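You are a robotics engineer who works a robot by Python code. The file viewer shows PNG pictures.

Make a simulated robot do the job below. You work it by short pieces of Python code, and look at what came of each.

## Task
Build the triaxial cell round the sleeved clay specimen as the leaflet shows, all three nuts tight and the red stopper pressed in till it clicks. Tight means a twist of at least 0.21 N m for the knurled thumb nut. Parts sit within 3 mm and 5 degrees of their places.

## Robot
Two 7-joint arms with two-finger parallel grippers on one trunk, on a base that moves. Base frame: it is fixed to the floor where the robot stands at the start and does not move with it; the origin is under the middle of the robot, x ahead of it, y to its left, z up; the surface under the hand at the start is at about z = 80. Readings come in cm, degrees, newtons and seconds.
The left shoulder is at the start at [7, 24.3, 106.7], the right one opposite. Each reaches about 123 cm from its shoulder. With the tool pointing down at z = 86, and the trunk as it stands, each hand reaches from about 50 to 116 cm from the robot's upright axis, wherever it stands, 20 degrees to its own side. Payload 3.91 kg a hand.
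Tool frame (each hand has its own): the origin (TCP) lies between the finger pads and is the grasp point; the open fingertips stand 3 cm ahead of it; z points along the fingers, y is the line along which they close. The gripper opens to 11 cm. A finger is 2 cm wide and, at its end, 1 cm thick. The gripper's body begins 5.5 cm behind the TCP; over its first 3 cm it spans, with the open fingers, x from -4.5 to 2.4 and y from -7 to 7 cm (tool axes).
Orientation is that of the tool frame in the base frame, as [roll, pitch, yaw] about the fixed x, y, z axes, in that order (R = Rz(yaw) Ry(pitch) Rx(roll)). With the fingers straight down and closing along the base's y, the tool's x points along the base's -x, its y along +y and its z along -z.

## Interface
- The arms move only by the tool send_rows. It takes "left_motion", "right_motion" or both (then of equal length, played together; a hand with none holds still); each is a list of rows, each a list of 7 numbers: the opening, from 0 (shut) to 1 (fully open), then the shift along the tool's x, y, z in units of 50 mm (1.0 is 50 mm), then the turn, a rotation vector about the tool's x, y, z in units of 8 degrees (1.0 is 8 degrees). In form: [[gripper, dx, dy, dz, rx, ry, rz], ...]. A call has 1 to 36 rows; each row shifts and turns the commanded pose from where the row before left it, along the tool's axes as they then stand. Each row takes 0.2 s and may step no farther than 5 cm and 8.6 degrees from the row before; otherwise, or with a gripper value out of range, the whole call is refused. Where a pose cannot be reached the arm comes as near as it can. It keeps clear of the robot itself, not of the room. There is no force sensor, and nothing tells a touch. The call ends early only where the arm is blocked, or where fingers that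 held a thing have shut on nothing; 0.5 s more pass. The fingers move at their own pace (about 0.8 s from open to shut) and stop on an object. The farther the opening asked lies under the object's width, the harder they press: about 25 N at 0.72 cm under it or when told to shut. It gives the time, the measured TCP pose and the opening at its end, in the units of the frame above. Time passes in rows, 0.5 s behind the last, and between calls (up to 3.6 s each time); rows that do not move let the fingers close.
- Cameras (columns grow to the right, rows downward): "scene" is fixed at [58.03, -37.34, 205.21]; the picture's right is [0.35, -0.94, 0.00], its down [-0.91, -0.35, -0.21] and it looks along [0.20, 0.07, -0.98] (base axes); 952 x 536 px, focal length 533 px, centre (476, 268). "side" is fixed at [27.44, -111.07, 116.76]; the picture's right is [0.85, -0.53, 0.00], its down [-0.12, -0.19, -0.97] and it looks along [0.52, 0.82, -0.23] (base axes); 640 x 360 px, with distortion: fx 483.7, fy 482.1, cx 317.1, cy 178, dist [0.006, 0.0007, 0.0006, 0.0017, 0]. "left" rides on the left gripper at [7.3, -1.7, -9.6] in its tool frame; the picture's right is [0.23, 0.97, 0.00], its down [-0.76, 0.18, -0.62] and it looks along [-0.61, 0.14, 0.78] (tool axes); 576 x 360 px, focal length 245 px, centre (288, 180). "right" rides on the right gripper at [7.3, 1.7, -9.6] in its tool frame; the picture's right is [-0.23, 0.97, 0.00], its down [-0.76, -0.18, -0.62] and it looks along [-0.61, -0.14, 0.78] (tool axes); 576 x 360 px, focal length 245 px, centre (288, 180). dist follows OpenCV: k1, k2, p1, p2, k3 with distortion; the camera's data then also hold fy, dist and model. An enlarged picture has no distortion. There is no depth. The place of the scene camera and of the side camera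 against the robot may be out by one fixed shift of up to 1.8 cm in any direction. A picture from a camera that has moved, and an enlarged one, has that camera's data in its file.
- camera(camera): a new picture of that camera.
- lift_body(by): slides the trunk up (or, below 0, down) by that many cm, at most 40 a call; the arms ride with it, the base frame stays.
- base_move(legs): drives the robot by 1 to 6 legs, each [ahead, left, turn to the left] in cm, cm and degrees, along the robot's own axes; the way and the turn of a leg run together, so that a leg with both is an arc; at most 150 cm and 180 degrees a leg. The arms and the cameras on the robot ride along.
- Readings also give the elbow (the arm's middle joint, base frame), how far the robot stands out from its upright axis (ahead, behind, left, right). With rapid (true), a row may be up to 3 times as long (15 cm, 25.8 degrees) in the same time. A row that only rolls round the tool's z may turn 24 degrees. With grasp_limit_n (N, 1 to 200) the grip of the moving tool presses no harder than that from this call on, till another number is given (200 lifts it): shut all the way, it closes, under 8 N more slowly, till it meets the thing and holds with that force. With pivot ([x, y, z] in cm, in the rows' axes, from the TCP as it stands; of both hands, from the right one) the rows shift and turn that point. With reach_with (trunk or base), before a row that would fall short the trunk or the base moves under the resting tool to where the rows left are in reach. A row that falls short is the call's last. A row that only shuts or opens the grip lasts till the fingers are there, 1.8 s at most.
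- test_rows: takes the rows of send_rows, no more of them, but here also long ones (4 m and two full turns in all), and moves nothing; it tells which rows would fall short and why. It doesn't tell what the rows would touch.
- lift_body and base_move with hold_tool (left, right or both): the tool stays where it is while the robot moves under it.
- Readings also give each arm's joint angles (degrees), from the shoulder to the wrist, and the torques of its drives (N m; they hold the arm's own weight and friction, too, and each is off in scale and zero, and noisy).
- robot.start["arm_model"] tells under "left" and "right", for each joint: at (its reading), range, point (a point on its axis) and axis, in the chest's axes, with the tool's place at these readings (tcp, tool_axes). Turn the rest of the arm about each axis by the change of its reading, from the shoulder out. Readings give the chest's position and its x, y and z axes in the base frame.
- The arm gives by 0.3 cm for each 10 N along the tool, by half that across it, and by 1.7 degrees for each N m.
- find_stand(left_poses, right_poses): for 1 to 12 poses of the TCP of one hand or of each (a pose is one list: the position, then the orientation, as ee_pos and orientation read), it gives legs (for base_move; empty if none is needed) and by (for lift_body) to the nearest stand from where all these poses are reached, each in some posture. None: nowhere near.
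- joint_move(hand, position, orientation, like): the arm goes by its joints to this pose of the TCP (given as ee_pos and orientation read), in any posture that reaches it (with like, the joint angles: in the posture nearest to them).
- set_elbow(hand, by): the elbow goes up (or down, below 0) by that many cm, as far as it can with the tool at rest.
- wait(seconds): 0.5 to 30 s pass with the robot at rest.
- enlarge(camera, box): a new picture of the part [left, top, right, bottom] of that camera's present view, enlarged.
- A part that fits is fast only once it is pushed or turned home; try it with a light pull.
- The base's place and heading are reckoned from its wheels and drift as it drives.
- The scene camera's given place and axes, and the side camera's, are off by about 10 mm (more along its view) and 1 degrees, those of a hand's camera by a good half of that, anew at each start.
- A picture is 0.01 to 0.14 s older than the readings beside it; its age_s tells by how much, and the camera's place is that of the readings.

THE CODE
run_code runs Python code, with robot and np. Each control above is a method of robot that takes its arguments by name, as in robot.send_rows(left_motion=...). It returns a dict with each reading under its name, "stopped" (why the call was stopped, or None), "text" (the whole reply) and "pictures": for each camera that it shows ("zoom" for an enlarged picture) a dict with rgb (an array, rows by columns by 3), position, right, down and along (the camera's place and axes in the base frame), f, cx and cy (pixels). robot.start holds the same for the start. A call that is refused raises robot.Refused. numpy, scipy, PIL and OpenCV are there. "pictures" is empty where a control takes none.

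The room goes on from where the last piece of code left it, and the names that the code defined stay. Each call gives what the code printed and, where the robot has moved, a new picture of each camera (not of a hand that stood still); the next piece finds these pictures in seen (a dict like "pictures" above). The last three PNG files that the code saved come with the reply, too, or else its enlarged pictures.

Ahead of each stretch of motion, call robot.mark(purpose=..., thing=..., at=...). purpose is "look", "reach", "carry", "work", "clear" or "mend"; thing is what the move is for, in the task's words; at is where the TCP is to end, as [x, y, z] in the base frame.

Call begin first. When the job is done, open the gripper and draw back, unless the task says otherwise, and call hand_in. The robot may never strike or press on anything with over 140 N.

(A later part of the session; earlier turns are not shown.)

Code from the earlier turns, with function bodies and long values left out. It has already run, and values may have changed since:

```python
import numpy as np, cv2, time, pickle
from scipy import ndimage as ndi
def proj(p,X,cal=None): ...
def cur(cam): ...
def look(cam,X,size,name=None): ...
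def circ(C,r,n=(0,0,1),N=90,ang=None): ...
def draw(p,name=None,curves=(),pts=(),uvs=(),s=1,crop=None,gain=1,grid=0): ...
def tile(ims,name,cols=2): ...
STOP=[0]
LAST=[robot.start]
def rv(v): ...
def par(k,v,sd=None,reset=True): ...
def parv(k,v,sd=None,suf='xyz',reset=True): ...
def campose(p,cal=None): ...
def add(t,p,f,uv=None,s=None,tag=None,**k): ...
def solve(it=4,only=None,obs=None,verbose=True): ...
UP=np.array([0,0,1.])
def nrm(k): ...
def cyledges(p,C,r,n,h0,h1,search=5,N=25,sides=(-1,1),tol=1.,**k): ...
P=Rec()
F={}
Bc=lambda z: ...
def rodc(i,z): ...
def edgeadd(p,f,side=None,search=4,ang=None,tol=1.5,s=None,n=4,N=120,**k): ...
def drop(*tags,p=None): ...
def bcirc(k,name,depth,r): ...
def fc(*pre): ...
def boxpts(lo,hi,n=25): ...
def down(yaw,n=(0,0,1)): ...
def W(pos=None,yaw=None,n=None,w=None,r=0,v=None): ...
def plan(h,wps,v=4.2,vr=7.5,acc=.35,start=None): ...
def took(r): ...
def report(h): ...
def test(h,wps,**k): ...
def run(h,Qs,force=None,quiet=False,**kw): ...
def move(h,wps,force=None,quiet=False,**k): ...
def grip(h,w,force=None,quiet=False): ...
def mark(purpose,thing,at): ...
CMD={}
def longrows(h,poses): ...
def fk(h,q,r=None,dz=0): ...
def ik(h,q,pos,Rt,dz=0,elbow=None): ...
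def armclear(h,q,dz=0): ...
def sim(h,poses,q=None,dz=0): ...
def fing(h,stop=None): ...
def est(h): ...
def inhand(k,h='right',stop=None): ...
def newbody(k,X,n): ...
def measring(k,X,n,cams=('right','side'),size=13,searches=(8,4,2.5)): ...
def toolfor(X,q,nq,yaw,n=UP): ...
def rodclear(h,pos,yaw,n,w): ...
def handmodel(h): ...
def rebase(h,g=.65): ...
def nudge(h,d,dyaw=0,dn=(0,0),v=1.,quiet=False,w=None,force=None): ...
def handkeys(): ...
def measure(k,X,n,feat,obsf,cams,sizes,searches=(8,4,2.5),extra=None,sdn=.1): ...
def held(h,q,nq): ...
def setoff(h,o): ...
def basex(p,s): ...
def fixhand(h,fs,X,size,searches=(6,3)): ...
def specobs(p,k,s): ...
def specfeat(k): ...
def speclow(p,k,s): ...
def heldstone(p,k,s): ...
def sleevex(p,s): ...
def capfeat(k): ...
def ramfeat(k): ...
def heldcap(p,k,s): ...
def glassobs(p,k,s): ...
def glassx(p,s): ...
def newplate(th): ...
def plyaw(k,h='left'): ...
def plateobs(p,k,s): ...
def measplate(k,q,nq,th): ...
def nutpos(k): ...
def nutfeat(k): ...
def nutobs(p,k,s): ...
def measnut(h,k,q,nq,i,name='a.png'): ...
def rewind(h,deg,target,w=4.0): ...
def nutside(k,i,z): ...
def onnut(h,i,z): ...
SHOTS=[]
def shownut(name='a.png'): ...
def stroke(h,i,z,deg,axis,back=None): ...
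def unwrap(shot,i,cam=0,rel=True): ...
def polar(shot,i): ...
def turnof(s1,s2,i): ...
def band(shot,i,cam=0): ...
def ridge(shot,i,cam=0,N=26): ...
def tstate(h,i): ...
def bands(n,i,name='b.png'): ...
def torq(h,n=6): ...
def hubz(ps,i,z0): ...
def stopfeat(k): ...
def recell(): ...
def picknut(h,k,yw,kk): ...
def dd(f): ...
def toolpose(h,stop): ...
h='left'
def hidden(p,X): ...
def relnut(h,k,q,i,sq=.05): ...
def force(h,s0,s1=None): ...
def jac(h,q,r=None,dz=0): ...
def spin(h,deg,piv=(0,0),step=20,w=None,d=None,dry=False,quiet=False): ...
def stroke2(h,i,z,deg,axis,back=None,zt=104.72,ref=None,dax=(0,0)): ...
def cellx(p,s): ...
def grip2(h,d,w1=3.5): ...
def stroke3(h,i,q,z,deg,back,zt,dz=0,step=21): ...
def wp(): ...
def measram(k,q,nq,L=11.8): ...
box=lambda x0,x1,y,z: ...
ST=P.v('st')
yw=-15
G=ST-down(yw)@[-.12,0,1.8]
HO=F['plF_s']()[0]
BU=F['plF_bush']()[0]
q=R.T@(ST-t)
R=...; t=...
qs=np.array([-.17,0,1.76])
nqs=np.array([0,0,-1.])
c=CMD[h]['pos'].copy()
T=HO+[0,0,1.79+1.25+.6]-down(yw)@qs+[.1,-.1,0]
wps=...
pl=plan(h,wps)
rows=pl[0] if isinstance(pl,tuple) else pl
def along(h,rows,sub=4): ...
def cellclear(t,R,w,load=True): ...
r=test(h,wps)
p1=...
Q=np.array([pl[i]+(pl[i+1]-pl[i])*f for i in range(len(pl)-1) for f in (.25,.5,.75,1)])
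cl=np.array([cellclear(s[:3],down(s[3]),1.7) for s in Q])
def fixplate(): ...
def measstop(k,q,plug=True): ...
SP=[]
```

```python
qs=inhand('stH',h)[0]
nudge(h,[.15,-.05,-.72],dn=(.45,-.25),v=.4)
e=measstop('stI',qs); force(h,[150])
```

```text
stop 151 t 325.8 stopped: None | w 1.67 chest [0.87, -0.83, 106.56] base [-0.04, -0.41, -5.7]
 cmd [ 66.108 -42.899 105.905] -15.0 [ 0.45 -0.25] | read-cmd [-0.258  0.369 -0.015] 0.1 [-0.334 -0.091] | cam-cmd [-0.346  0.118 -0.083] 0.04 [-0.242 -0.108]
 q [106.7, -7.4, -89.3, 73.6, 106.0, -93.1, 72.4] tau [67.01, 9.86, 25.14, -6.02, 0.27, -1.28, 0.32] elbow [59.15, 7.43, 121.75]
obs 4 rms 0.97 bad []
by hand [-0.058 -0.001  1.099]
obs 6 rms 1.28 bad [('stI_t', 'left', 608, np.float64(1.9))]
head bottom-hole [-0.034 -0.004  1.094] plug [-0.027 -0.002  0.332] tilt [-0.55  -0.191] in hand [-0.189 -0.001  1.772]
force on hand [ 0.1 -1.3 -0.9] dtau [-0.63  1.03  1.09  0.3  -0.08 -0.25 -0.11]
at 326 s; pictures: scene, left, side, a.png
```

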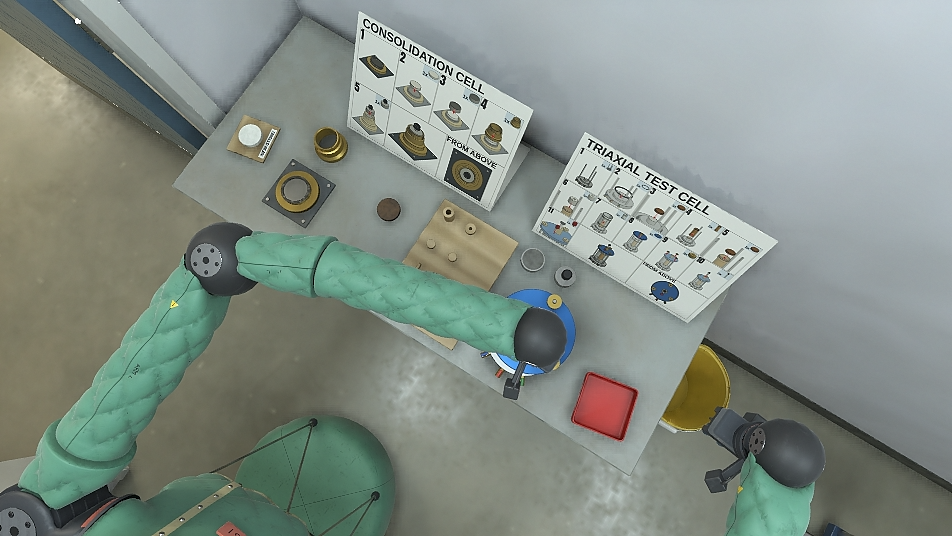

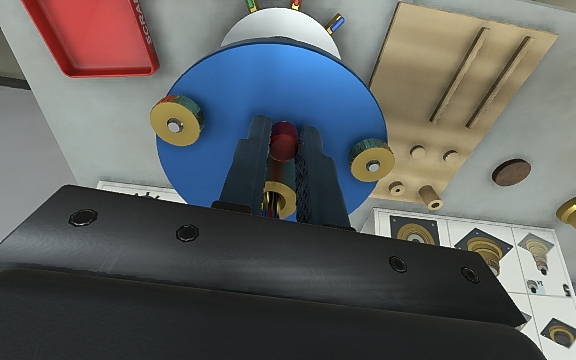

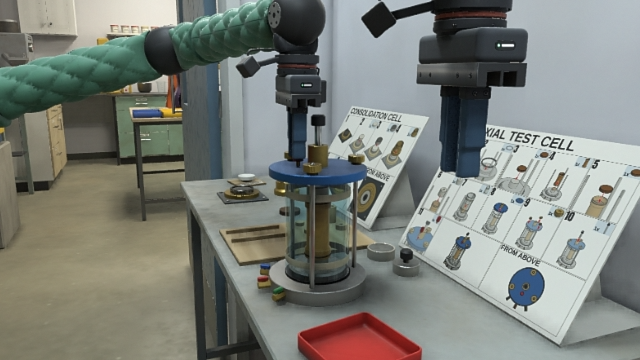

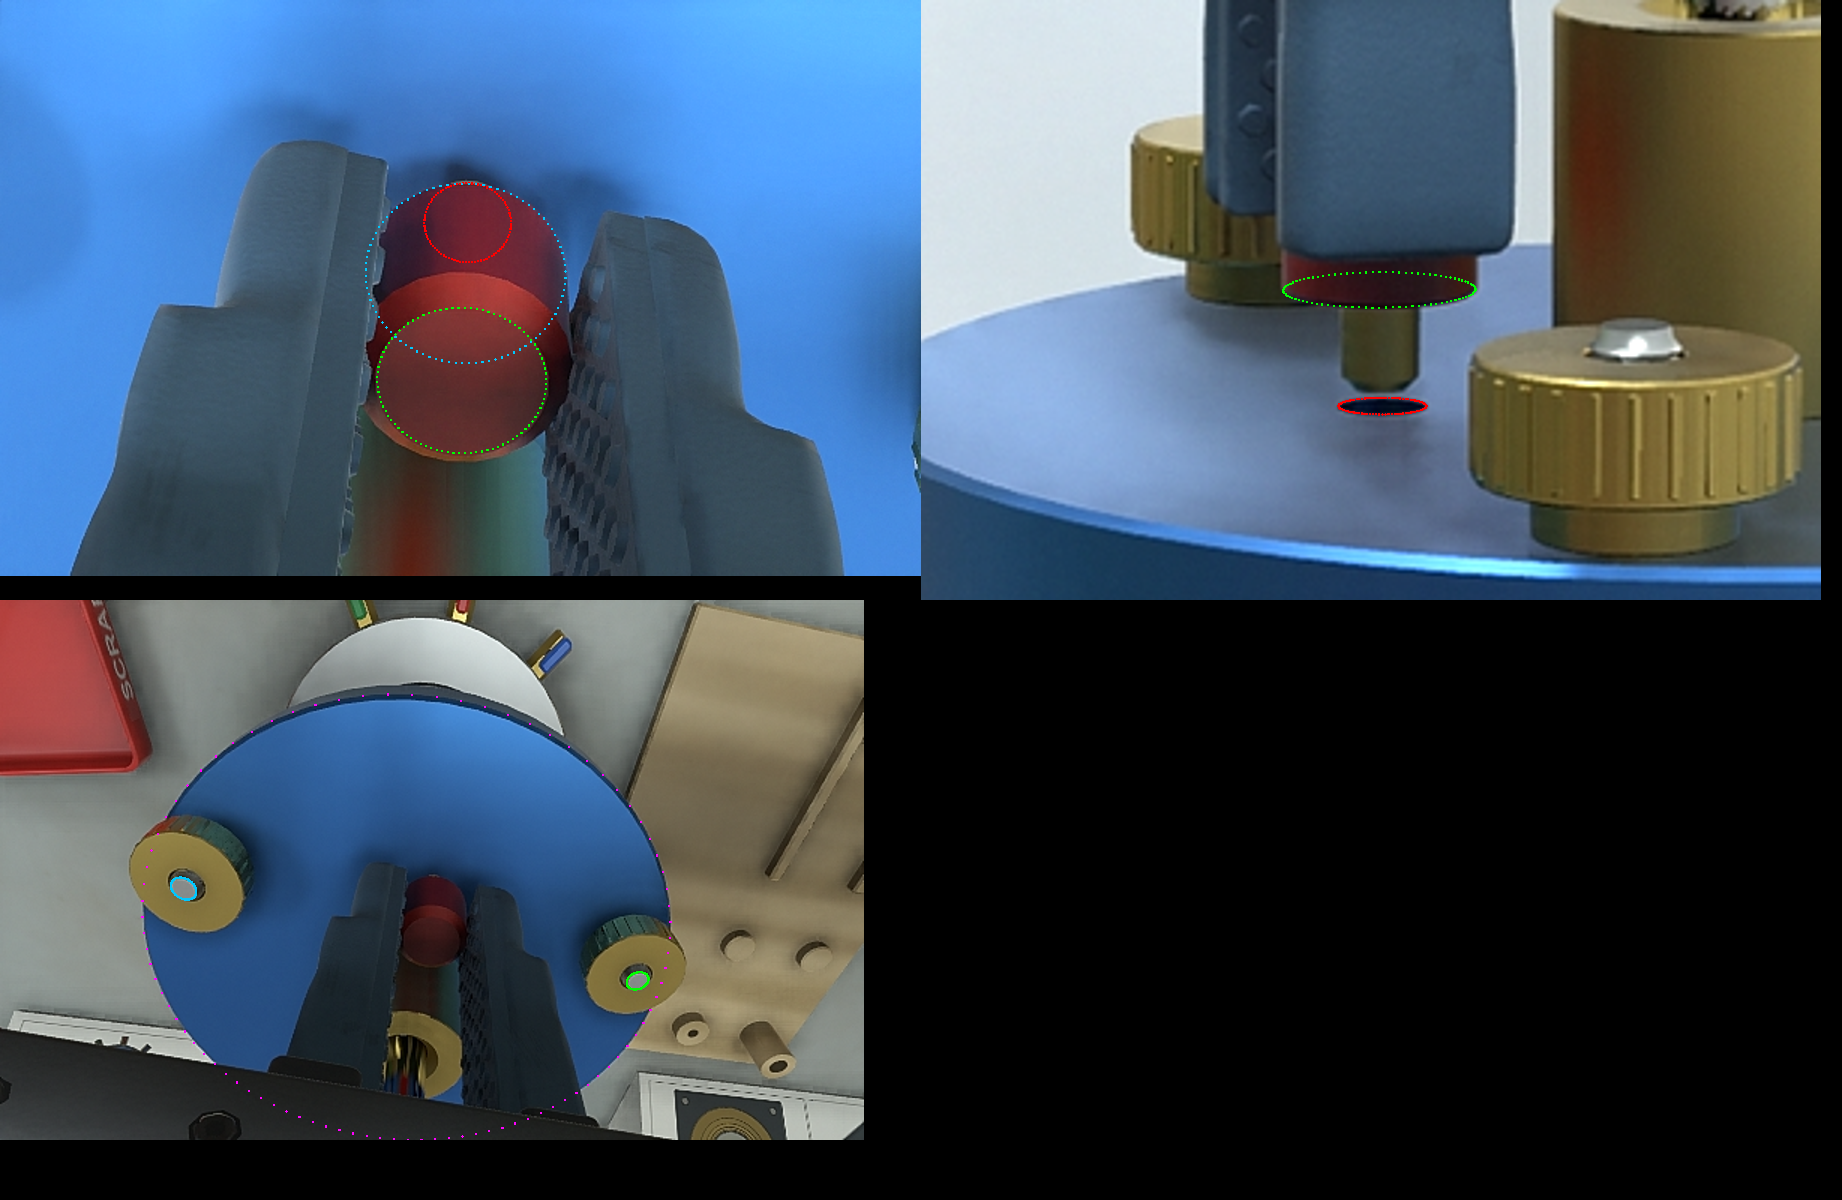

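```python
mark('work','red stopper',HO+[0,0,3.55])
z0=CMD[h]['pos'][2]-1.094
nudge(h,[.02,0,-1.7],v=.35)
e=measstop('stJ',qs,plug=False); force(h,[150,151]); print(LAST[0]['text'])
```

```text
stop 152 t 327.5 stopped: None | w 1.67 chest [0.72, -0.67, 106.44] base [-0.05, -0.42, -5.7]
 cmd [ 66.128 -42.899 104.205] -15.0 [ 0.45 -0.25] | read-cmd [-0.268  0.299  0.615] -0.0 [-0.309  0.005] | cam-cmd [-0.297  0.227  0.654] 0.02 [-0.293  0.061]
 q [105.9, -7.3, -89.6, 73.9, 105.3, -92.6, 72.4] tau [57.09, 7.29, 17.08, -5.94, -0.27, -1.24, 0.1] elbow [59.01, 7.79, 121.35]
obs 4 rms 0.96 bad []
by hand [-0.04   0.011  0.034]
obs 5 rms 1.79 bad [('stJ_t', 'left', 613, np.float64(1.9)), ('stJ_b', 'side', 615, np.float64(2.8)), ('stJ_b', 'side', 615, np.float64(1.8))]
head bottom-hole [-0.027  0.016  0.043] plug [-0.021  0.021 -0.72 ] tilt [-0.446 -0.367] in hand [-0.184 -0.004  1.759]
force on hand [-2.9  0.  15.4] dtau [-10.24  -2.05  -7.52   0.23  -0.58  -0.08  -0.28]
time_s: 327.5
left_ee_pos: [65.86, -42.6, 104.82]
left_orientation: [179.8, -0.2, 165.0]
left_width: 1.67
left_joint angles: [105.9, -7.3, -89.6, 73.9, 105.3, -92.6, 72.4]
left_joint torques: [57.09, 7.29, 17.08, -5.94, -0.27, -1.24, 0.1]
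left_elbow: [59.01, 7.79, 121.35]
right_ee_pos: [63.2, -78.86, 109.78]
right_orientation: [179.8, 0.1, 162.5]
right_width: 1.91
right_joint angles: [-29.0, 111.3, 34.8, 84.8, -72.2, 94.8, -161.2]
right_joint torques: [30.38, 26.56, 15.48, -6.57, 0.4, -0.13, 0.1]
right_elbow: [12.75, -75.64, 124.06]
left joints allow a turn about the tool's z of: [240.0, -110.0]
trunk travel left (down, up): [-51.1, 42.9]
robot x, y, heading: [-0.05, -0.42, -5.7]
stands out: [75.6, 27.0, 31.3, 83.0]
chest position: [0.72, -0.67, 106.44]
chest axes: [[0.9949, -0.1006, -0.0078], [0.1006, 0.9949, 0.0062], [0.0072, -0.0069, 1.0]]
at 328 s; pictures: scene, left, side, a.png
```

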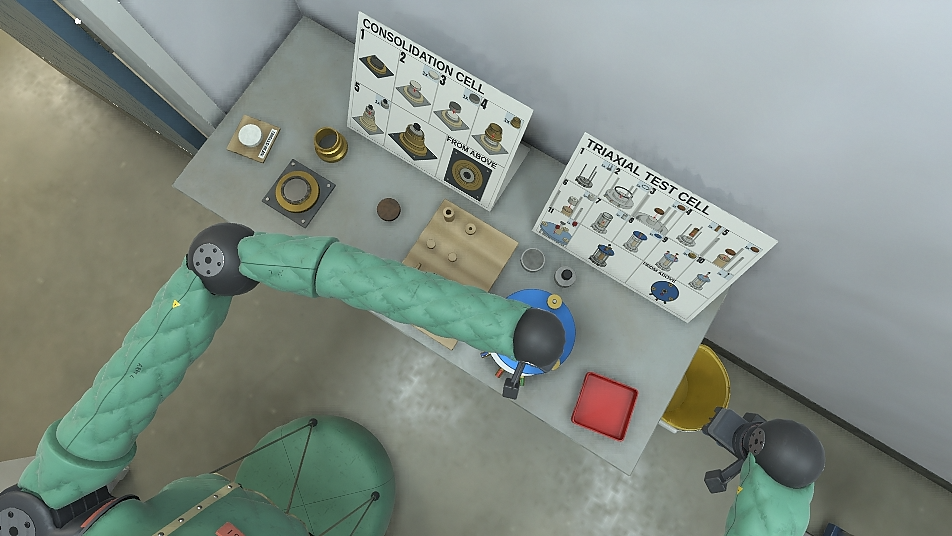

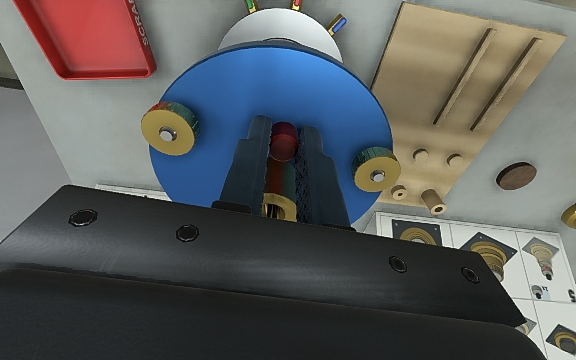

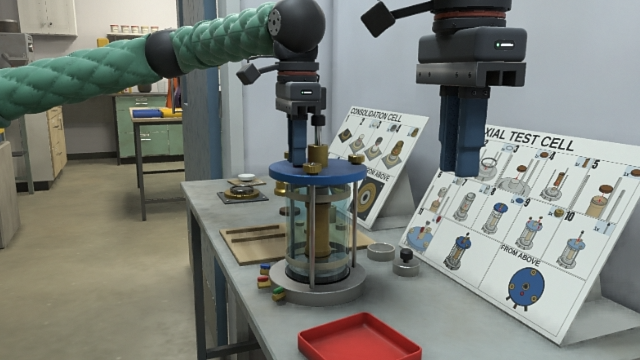

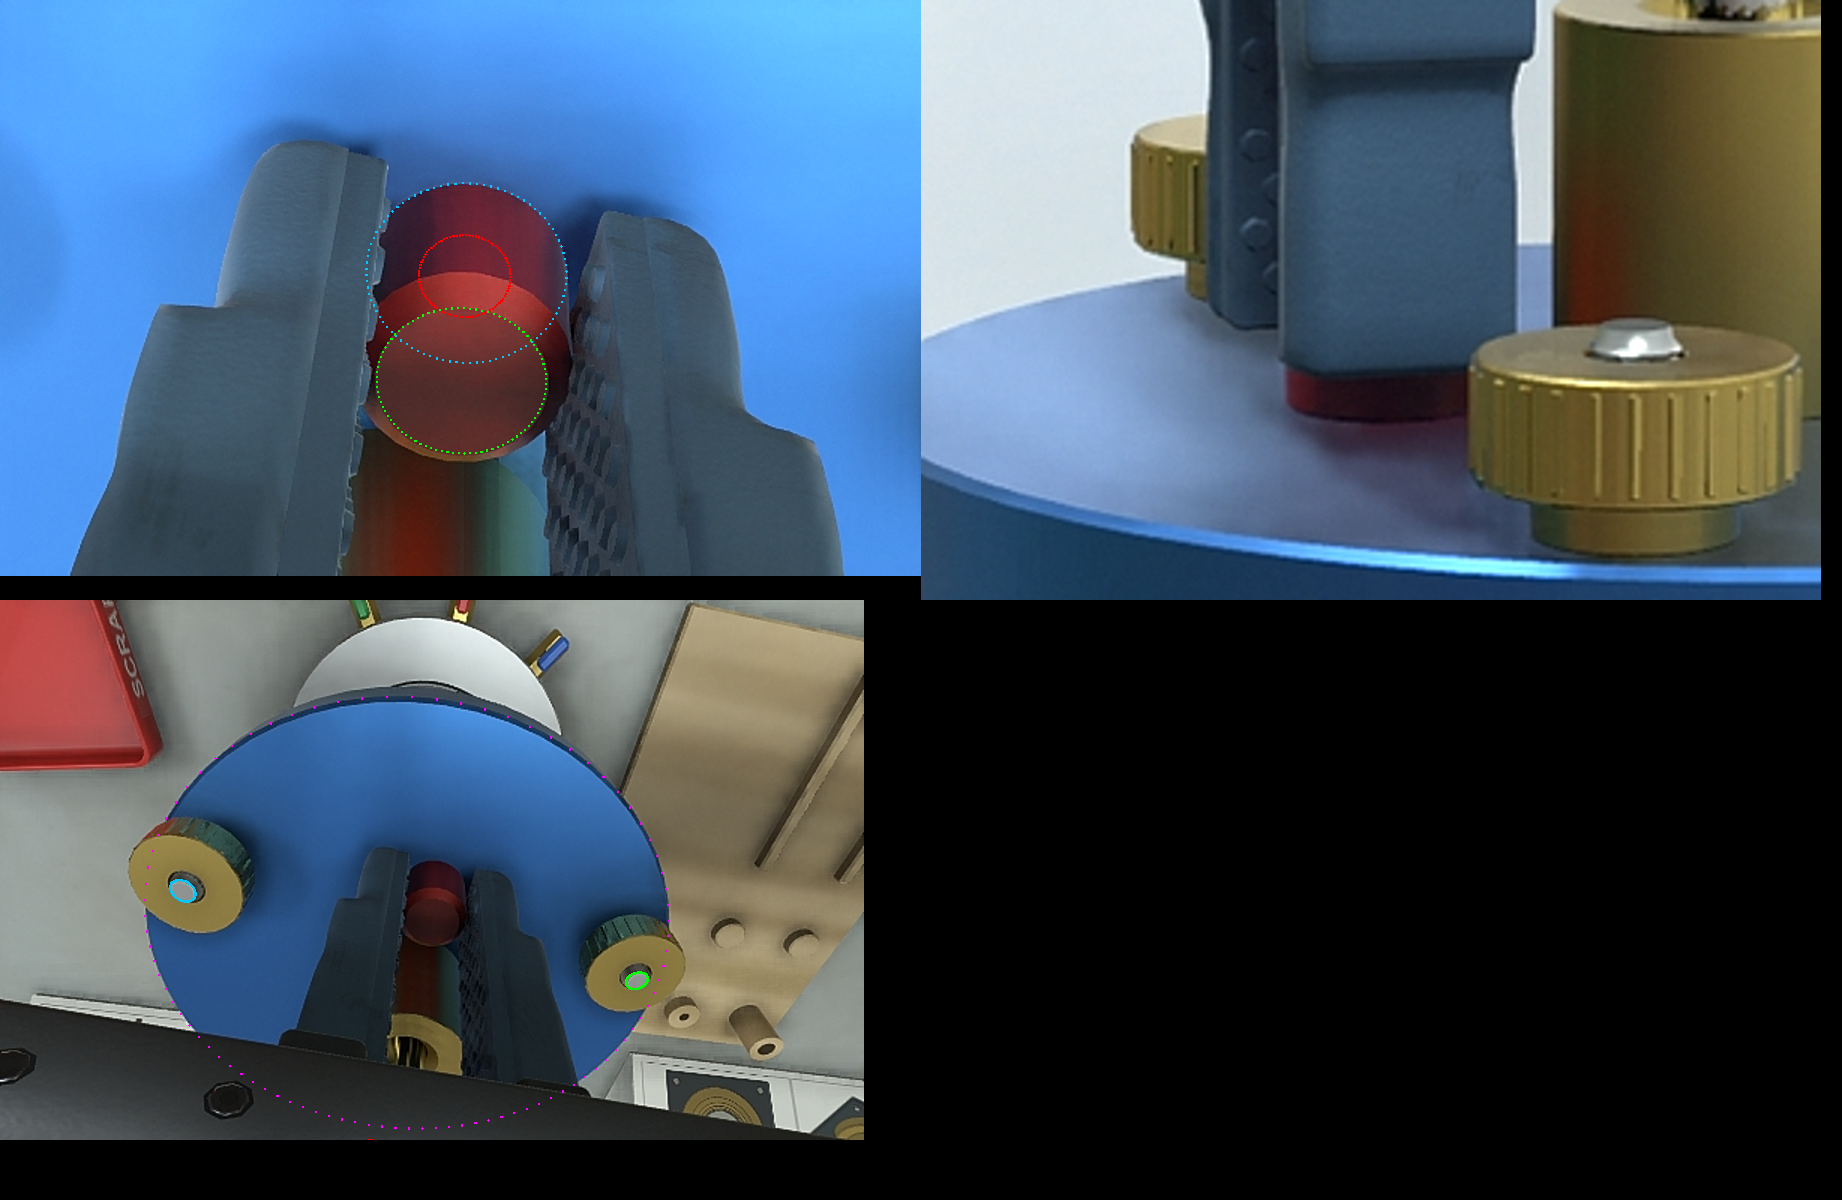

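```python
def headz(ps):
    c,_=campose(ps); a=np.degrees(np.arctan2(*(c-HO)[1::-1]))+np.arange(-50,36,2.5); zs=np.arange(-.15,.35,.004)
    im=ps['rgb'].astype(np.float32); g=im[...,2]+im[...,1]
    pr=np.array([cv2.remap(g,*[u[None].astype(np.float32) for u in proj(ps,circ(HO+[0,0,z],.885,ang=a)).T],cv2.INTER_CUBIC).mean() for z in zs])
    d=ndi.gaussian_filter1d(pr,5,order=1); k=d.argmin(); w=np.maximum(-d-.6*-d[k],0); return (zs*w).sum()/w.sum()
print('pressed',headz(SP[-1][2]))
nudge(h,[0,0,z0+.2-CMD[h]['pos'][2]],v=.3)
e=measstop('stK',qs,plug=False); force(h,[150,151]); print('pulled',headz(SP[-1][2]))
tile([draw(s[2],s=4,crop=(230,150,430,260),gain=1.6) for s in SP[-2:]]+[draw(s[1],s=2.6,crop=(140,70,440,310),gain=1.4) for s in SP[-2:]],'a.png',2)
```

```text
pressed 0.013723876704052973
stop 153 t 328.8 stopped: None | w 1.67 chest [0.91, -0.78, 106.54] base [-0.04, -0.42, -5.7]
 cmd [ 66.128 -42.899 105.011] -15.0 [ 0.45 -0.25] | read-cmd [-0.258  0.289 -0.191] -0.0 [-0.238 -0.117] | cam-cmd [-0.181  0.146 -0.226] 0.07 [-0.267 -0.133]
 q [105.9, -7.3, -89.5, 73.9, 105.3, -92.8, 72.5] tau [71.43, 10.52, 28.44, -8.98, -0.56, -1.09, 0.36] elbow [59.01, 7.79, 121.35]
obs 4 rms 1.21 bad [('plF_lo', 'left', 617, np.float64(2.1))]
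by hand [-0.032 -0.     0.024]
obs 5 rms 1.81 bad [('stK_b', 'side', 620, np.float64(2.9)), ('stK_b', 'side', 620, np.float64(1.8))]
head bottom-hole [-0.027  0.006  0.047] plug [-0.02   0.013 -0.715] tilt [-0.478 -0.526] in hand [-0.173 -0.005  1.744]
force on hand [-3.7  1.  -7.5] dtau [ 4.11  1.18  3.85 -2.81 -0.87  0.06 -0.02]
pulled 0.013678469731518947
at 329 s; pictures: scene, side, a.png
```

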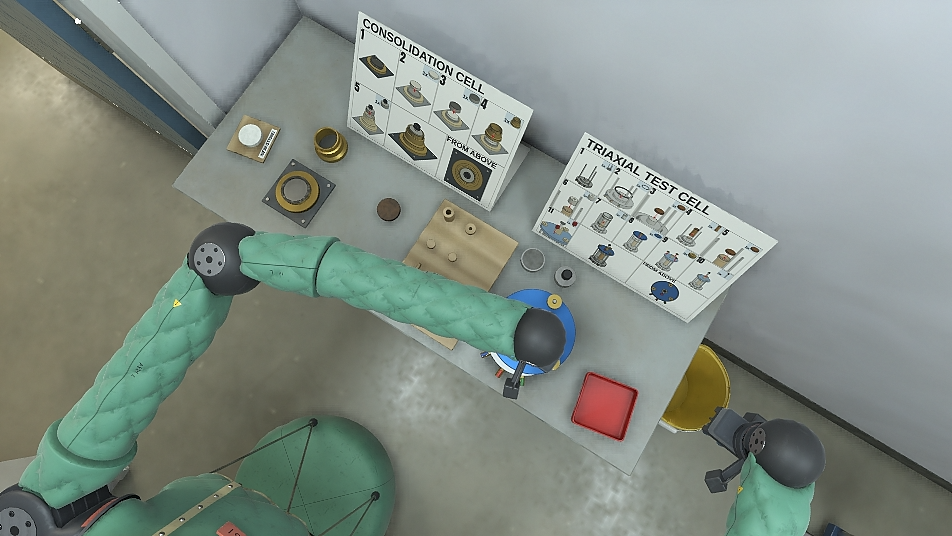

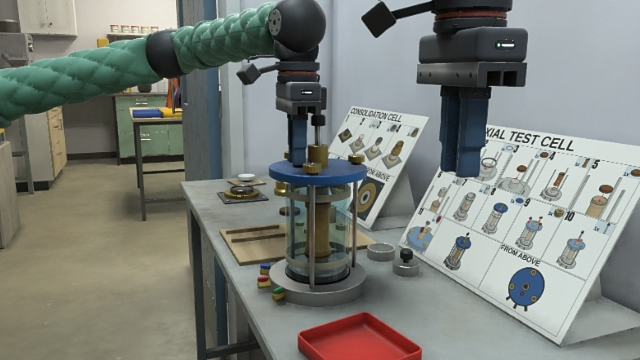

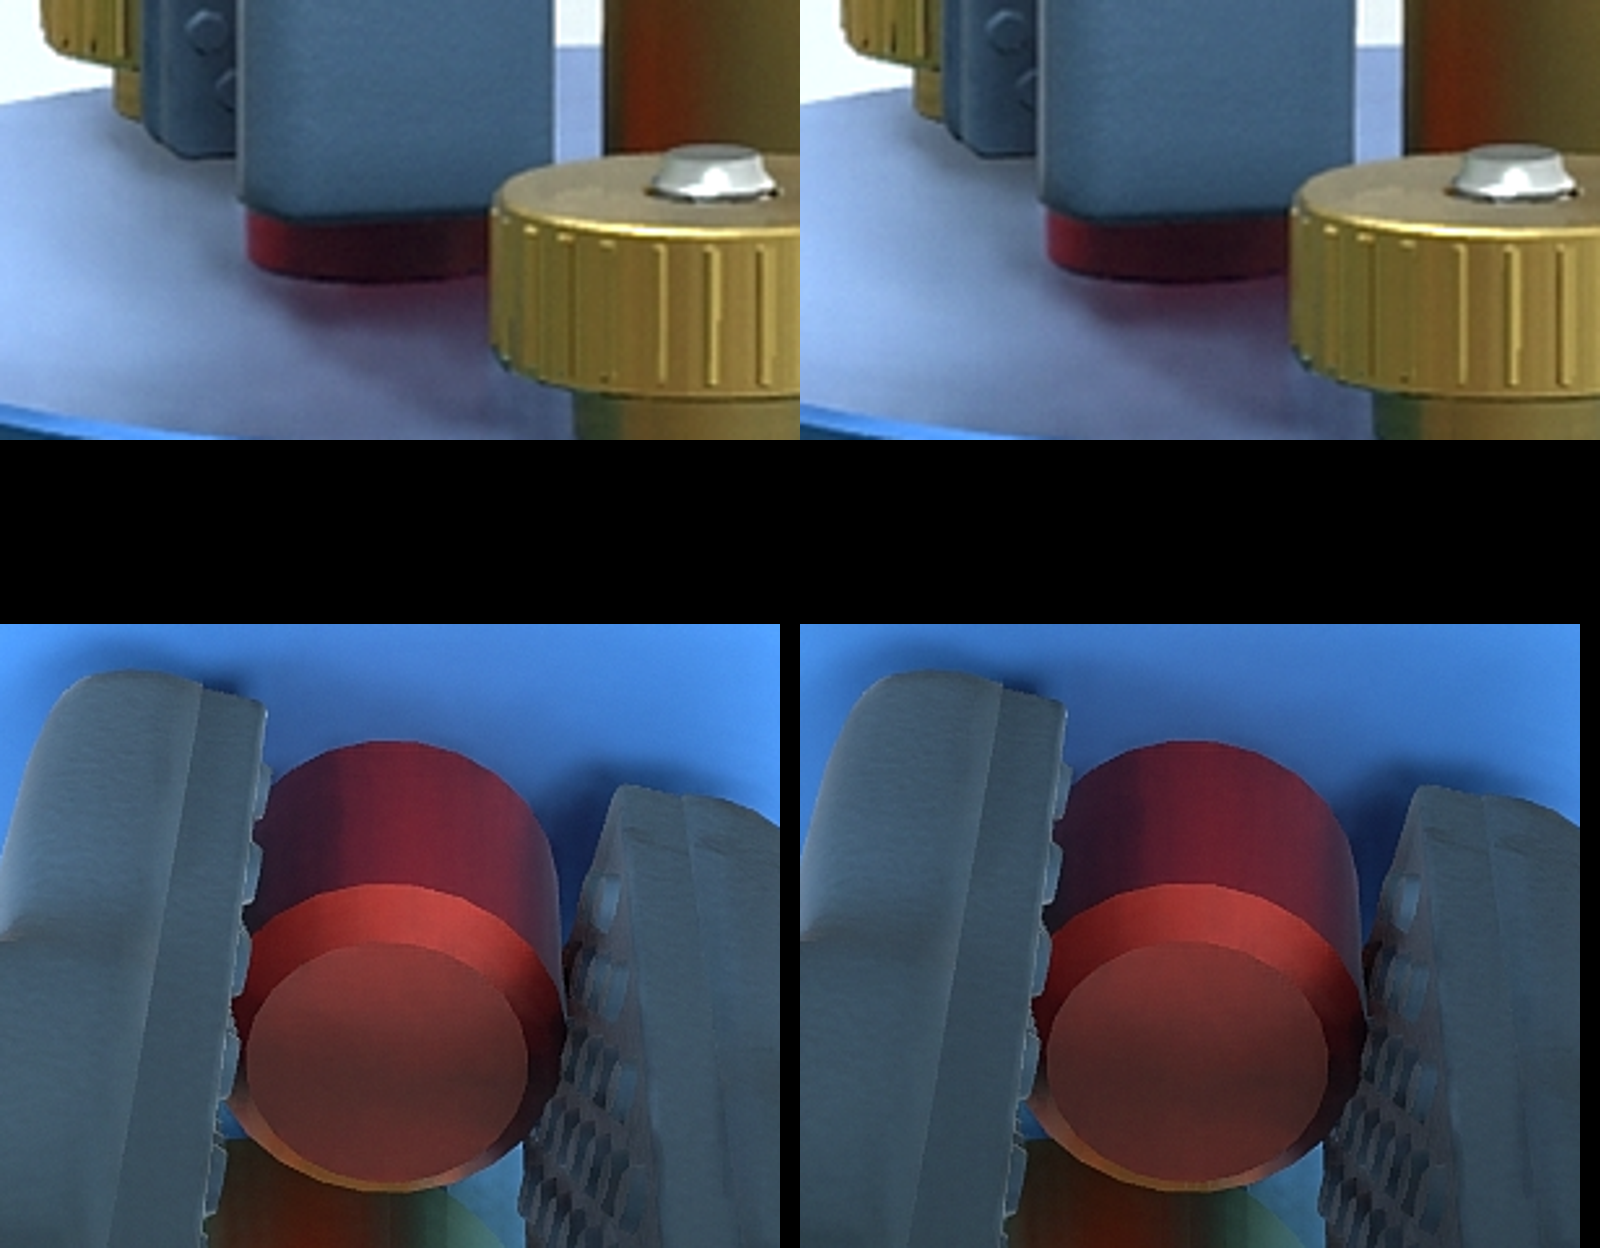

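```python
c=CMD[h]['pos'].copy(); E_=np.array([62.,-20,115])
wps=[W(c+[-.25,.07,3],yw,UP,w=3.2,r=1),W(c+[-1.8,1.0,9],yw,UP,w=3.2,r=3),W(E_,yw,UP,w=9)]
CMDw=CMD[h]['w']; CMD[h]['w']=3.2; pl=plan(h,wps); CMD[h]['w']=CMDw
Q=np.array([pl[i]+(pl[i+1]-pl[i])*f for i in range(len(pl)-1) for f in (.25,.5,.75,1)])
cl=np.array([cellclear(s[:3]+[-.28,.14,0],down(s[3]),s[6],False) for s in Q]); print(cl.min(0))
r=test(h,wps)
if 'every row' in r['text'] and cl.min()>.5:
    mark('clear','red stopper',E_); grip(h,3.2,quiet=True); move(h,wps)
    pc=recell()
    p1=look('side',Bc(95),34); p2=look('side',Bc(103.5),13); p3=look('side',Bc(86),13); p4=look('side',HO+[0,0,1],6); print('stopper gap',headz(p4))
    print([nutside('fin%d'%i,i,102.88)[0] for i in range(3)])
    tile([draw(p1,s=1.5,gain=1.3),draw(p2,s=1.5,gain=1.3),draw(p3,s=1.5,gain=1.3),draw(pc,s=1)],'a.png',2)
```

```text
[0.835 1.172 0.935 7.956 1.601 1.73 ]
11 rows: every row is in reach
stop 155 t 332.1 stopped: None | w 8.85 chest [0.83, -0.61, 106.47] base [-0.04, -0.42, -5.7]
 cmd [ 62. -20. 115.] -15.0 [0. 0.] | read-cmd [-0.18  0.25 -0.12] -0.1 [-0.193  0.052] | cam-cmd [-0.178  0.314 -0.103] -0.05 [-0.209 -0.04 ]
 q [111.2, 16.6, -83.5, 100.6, 111.8, -97.9, 77.5] tau [63.13, 1.38, 26.54, -7.91, 0.21, -1.13, 0.07] elbow [59.6, 30.21, 126.21]
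rtc0 scene d [ 0.001 -0.001  0.   ] r 0.303 (0.302) n 40
rtc1 scene d [-0.     0.001  0.   ] r 0.305 (0.302) n 40
rtc2 scene d [ 0.001 -0.001  0.   ] r 0.303 (0.302) n 40
obs 6 rms 0.53 bad []
cell moved [ 0.    -0.     0.002  0.002 -0.     0.   ]
stopper gap 0.011732210247530867
[np.float64(102.89127027106903), np.float64(102.87089558638743), np.float64(102.89169513013478)]
at 332 s; pictures: scene, left, side, a.png
```

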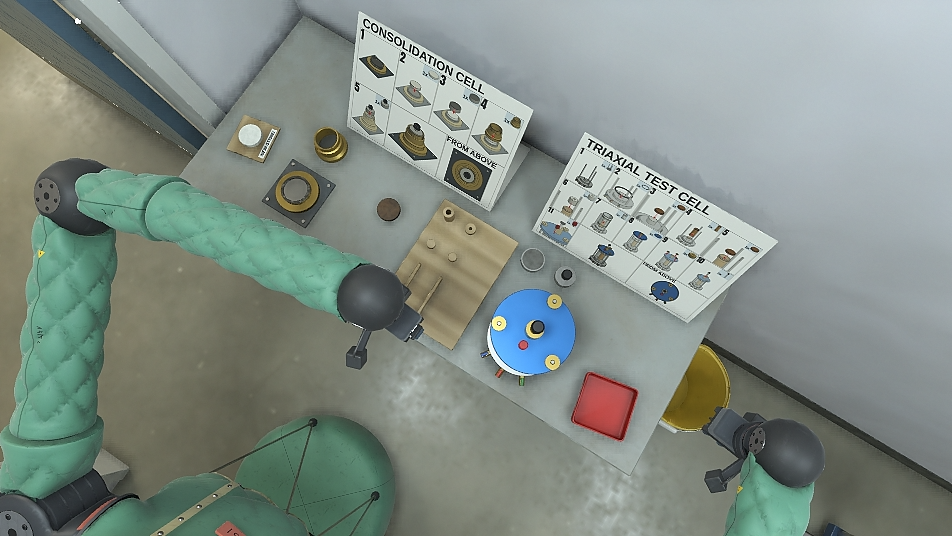

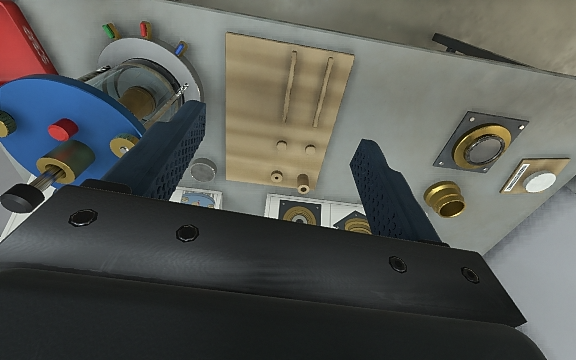

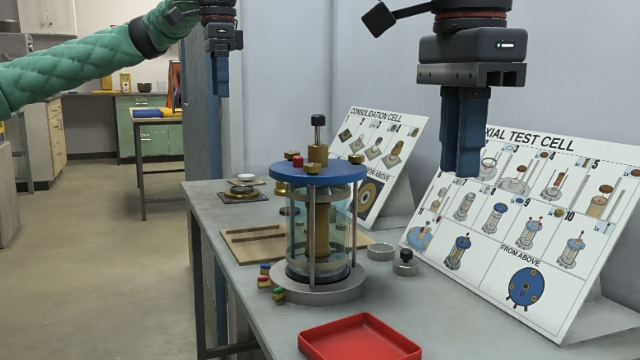

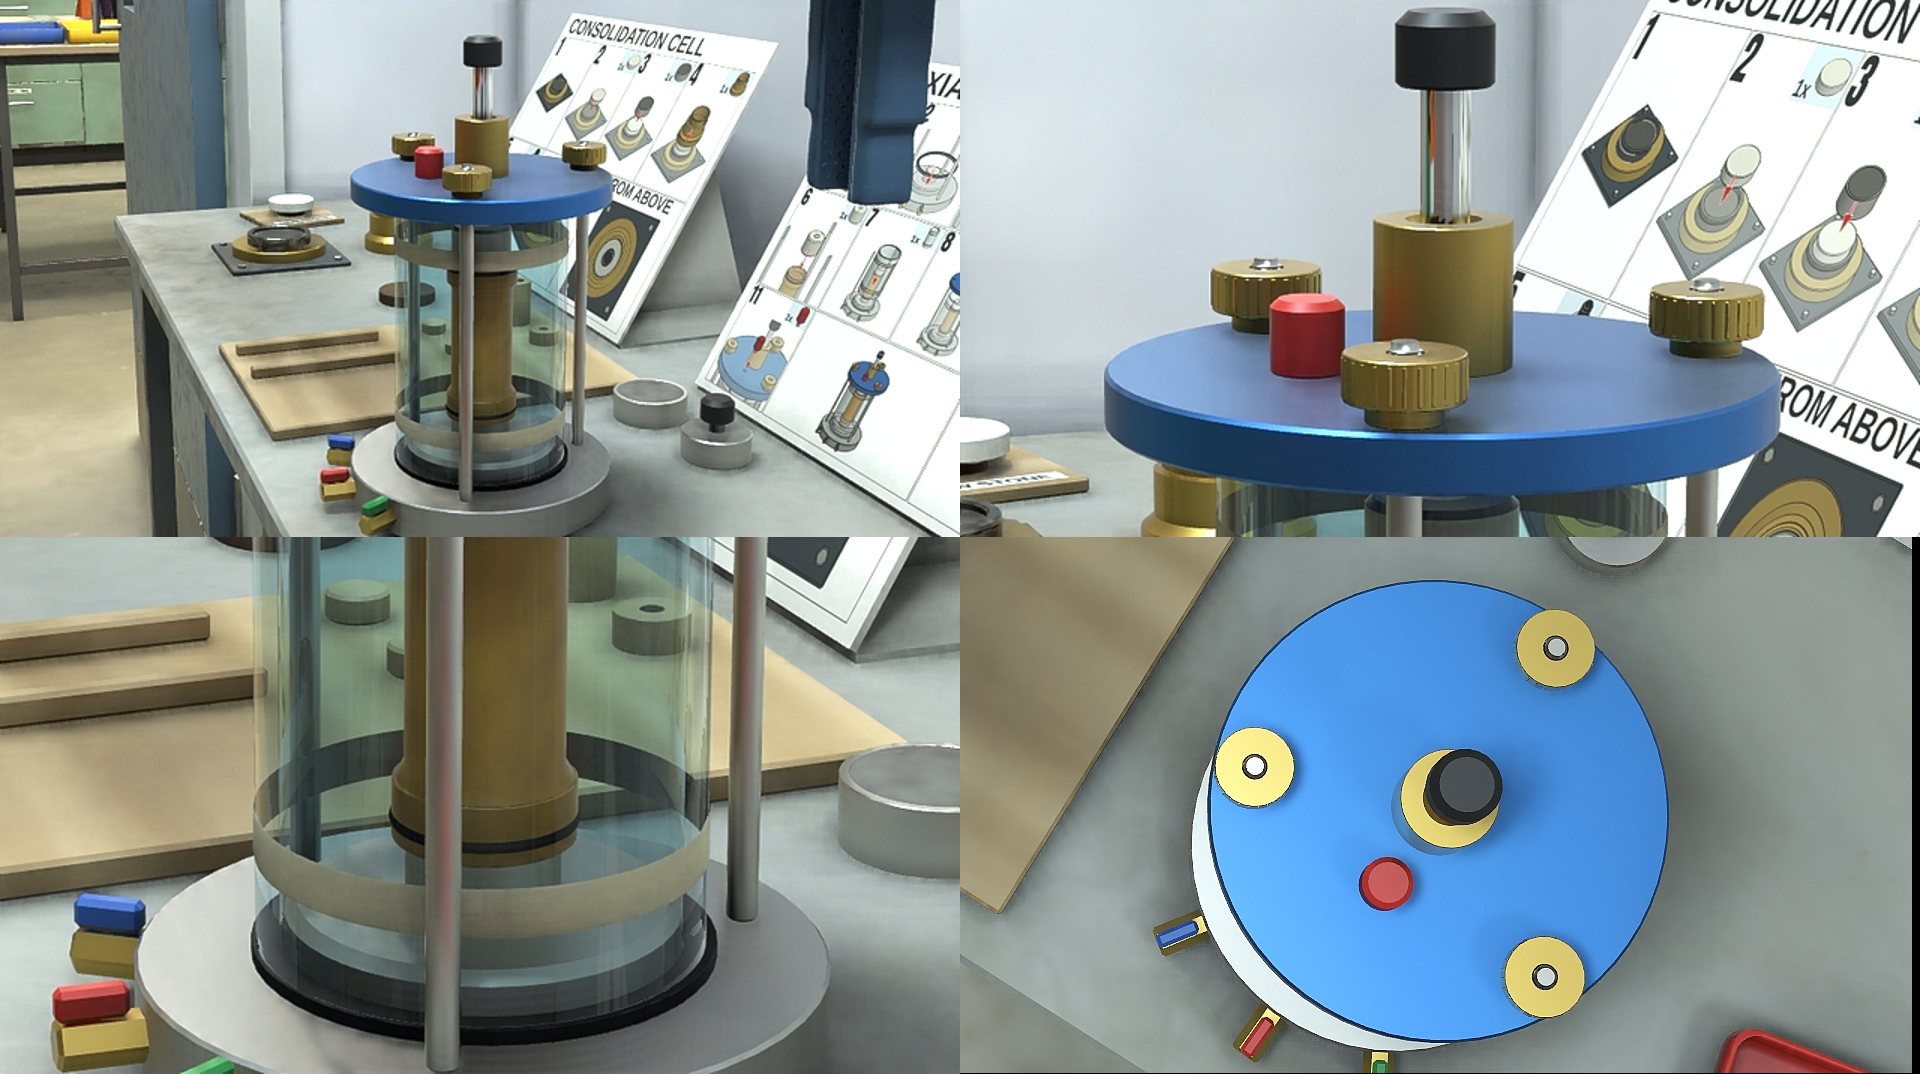

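```python
mark('clear','triaxial cell',CMD['right']['pos']); grip('right',9,quiet=True)
from PIL import Image
a=robot.start['pictures']['scene']['rgb']; b=cur('scene')['rgb']
z1=robot.enlarge(camera='scene',box=[580,235,730,319])['pictures']['zoom']['rgb']; z2=robot.enlarge(camera='scene',box=[440,280,640,393])['pictures']['zoom']['rgb']
tile([Image.fromarray(x) for x in (a,b,z1,z2)],'a.png',2)
old=[s for s in SHOTS if s[0]<90][-1]; pn=look('side',rodc(1,102.5),6); print(old[0],P[old[3]+'.z'],hubz(old[2],1,101.25),hubz(pn,1,101.25))
tile([draw(p,s=4,crop=(220,120,430,260),gain=1.7) for p in (old[2],pn)],'b.png',2)
```

```text
84 102.85322634185847 101.2190243669976 101.22571509775123
at 334 s; pictures: scene, right, side, a.png, b.png
```

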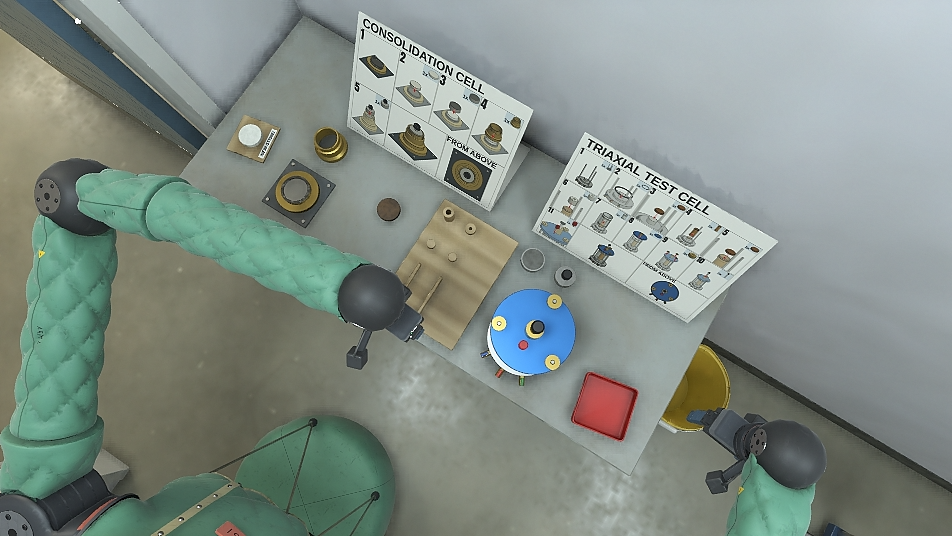

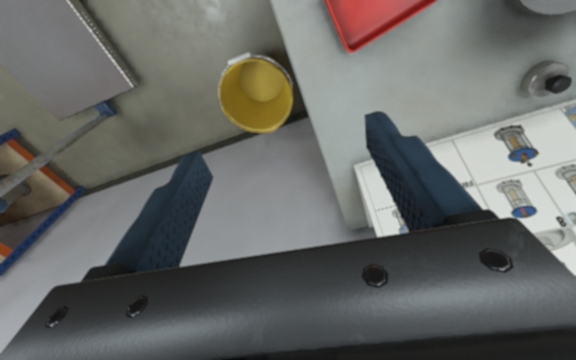

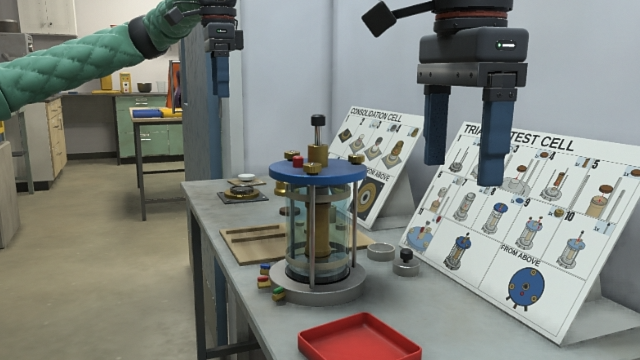

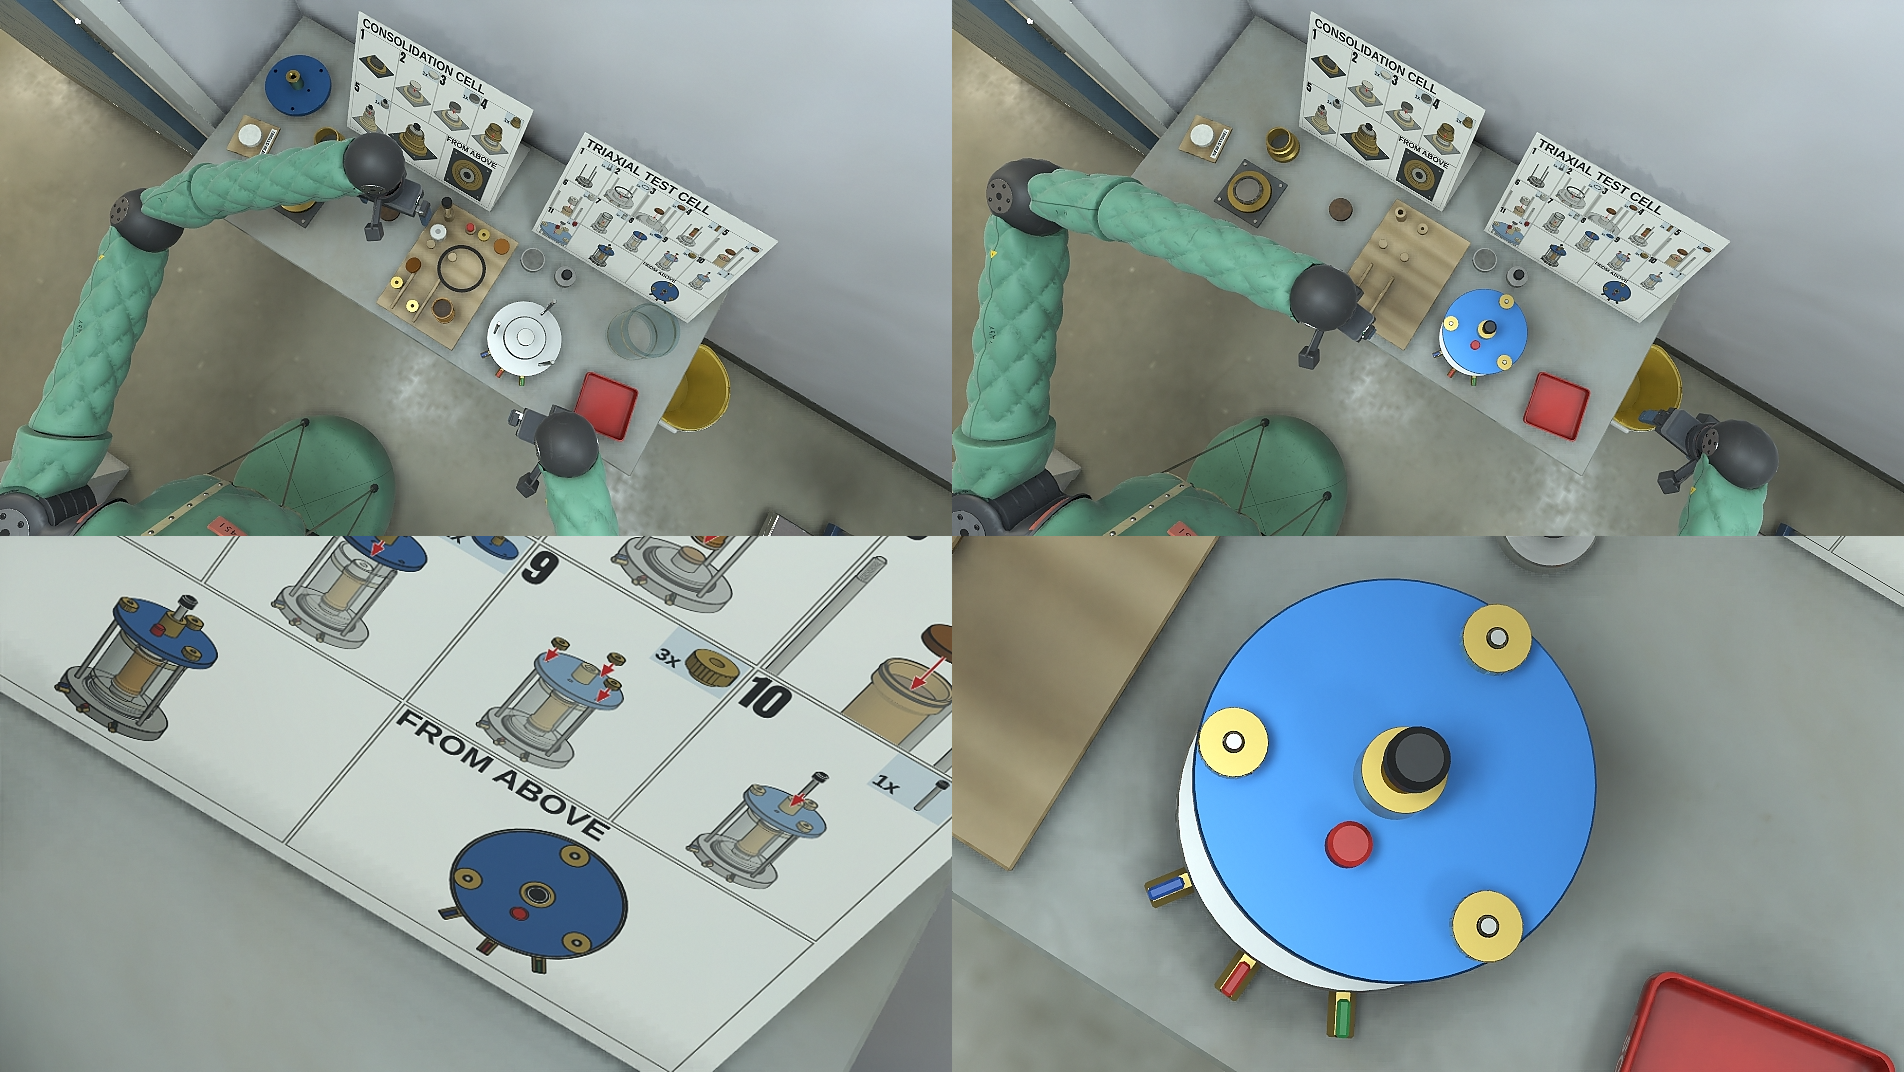

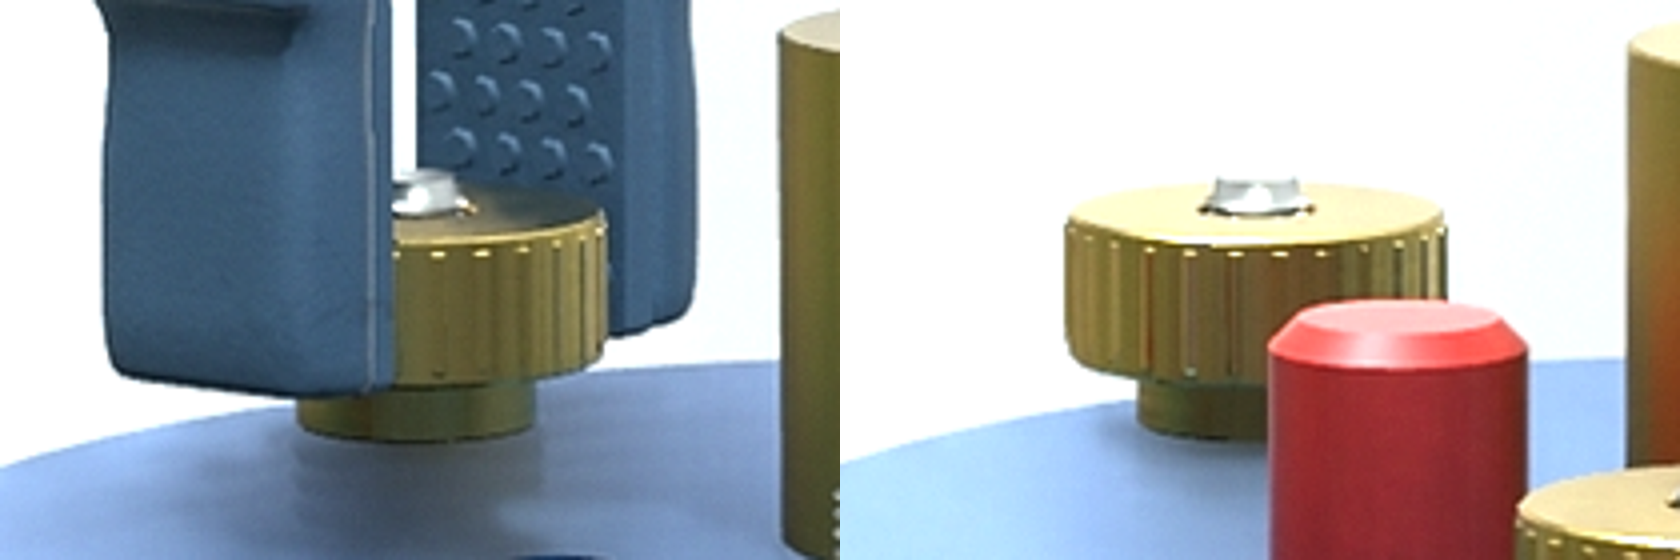

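Request:
hand_in()

```text
Handed in.
```

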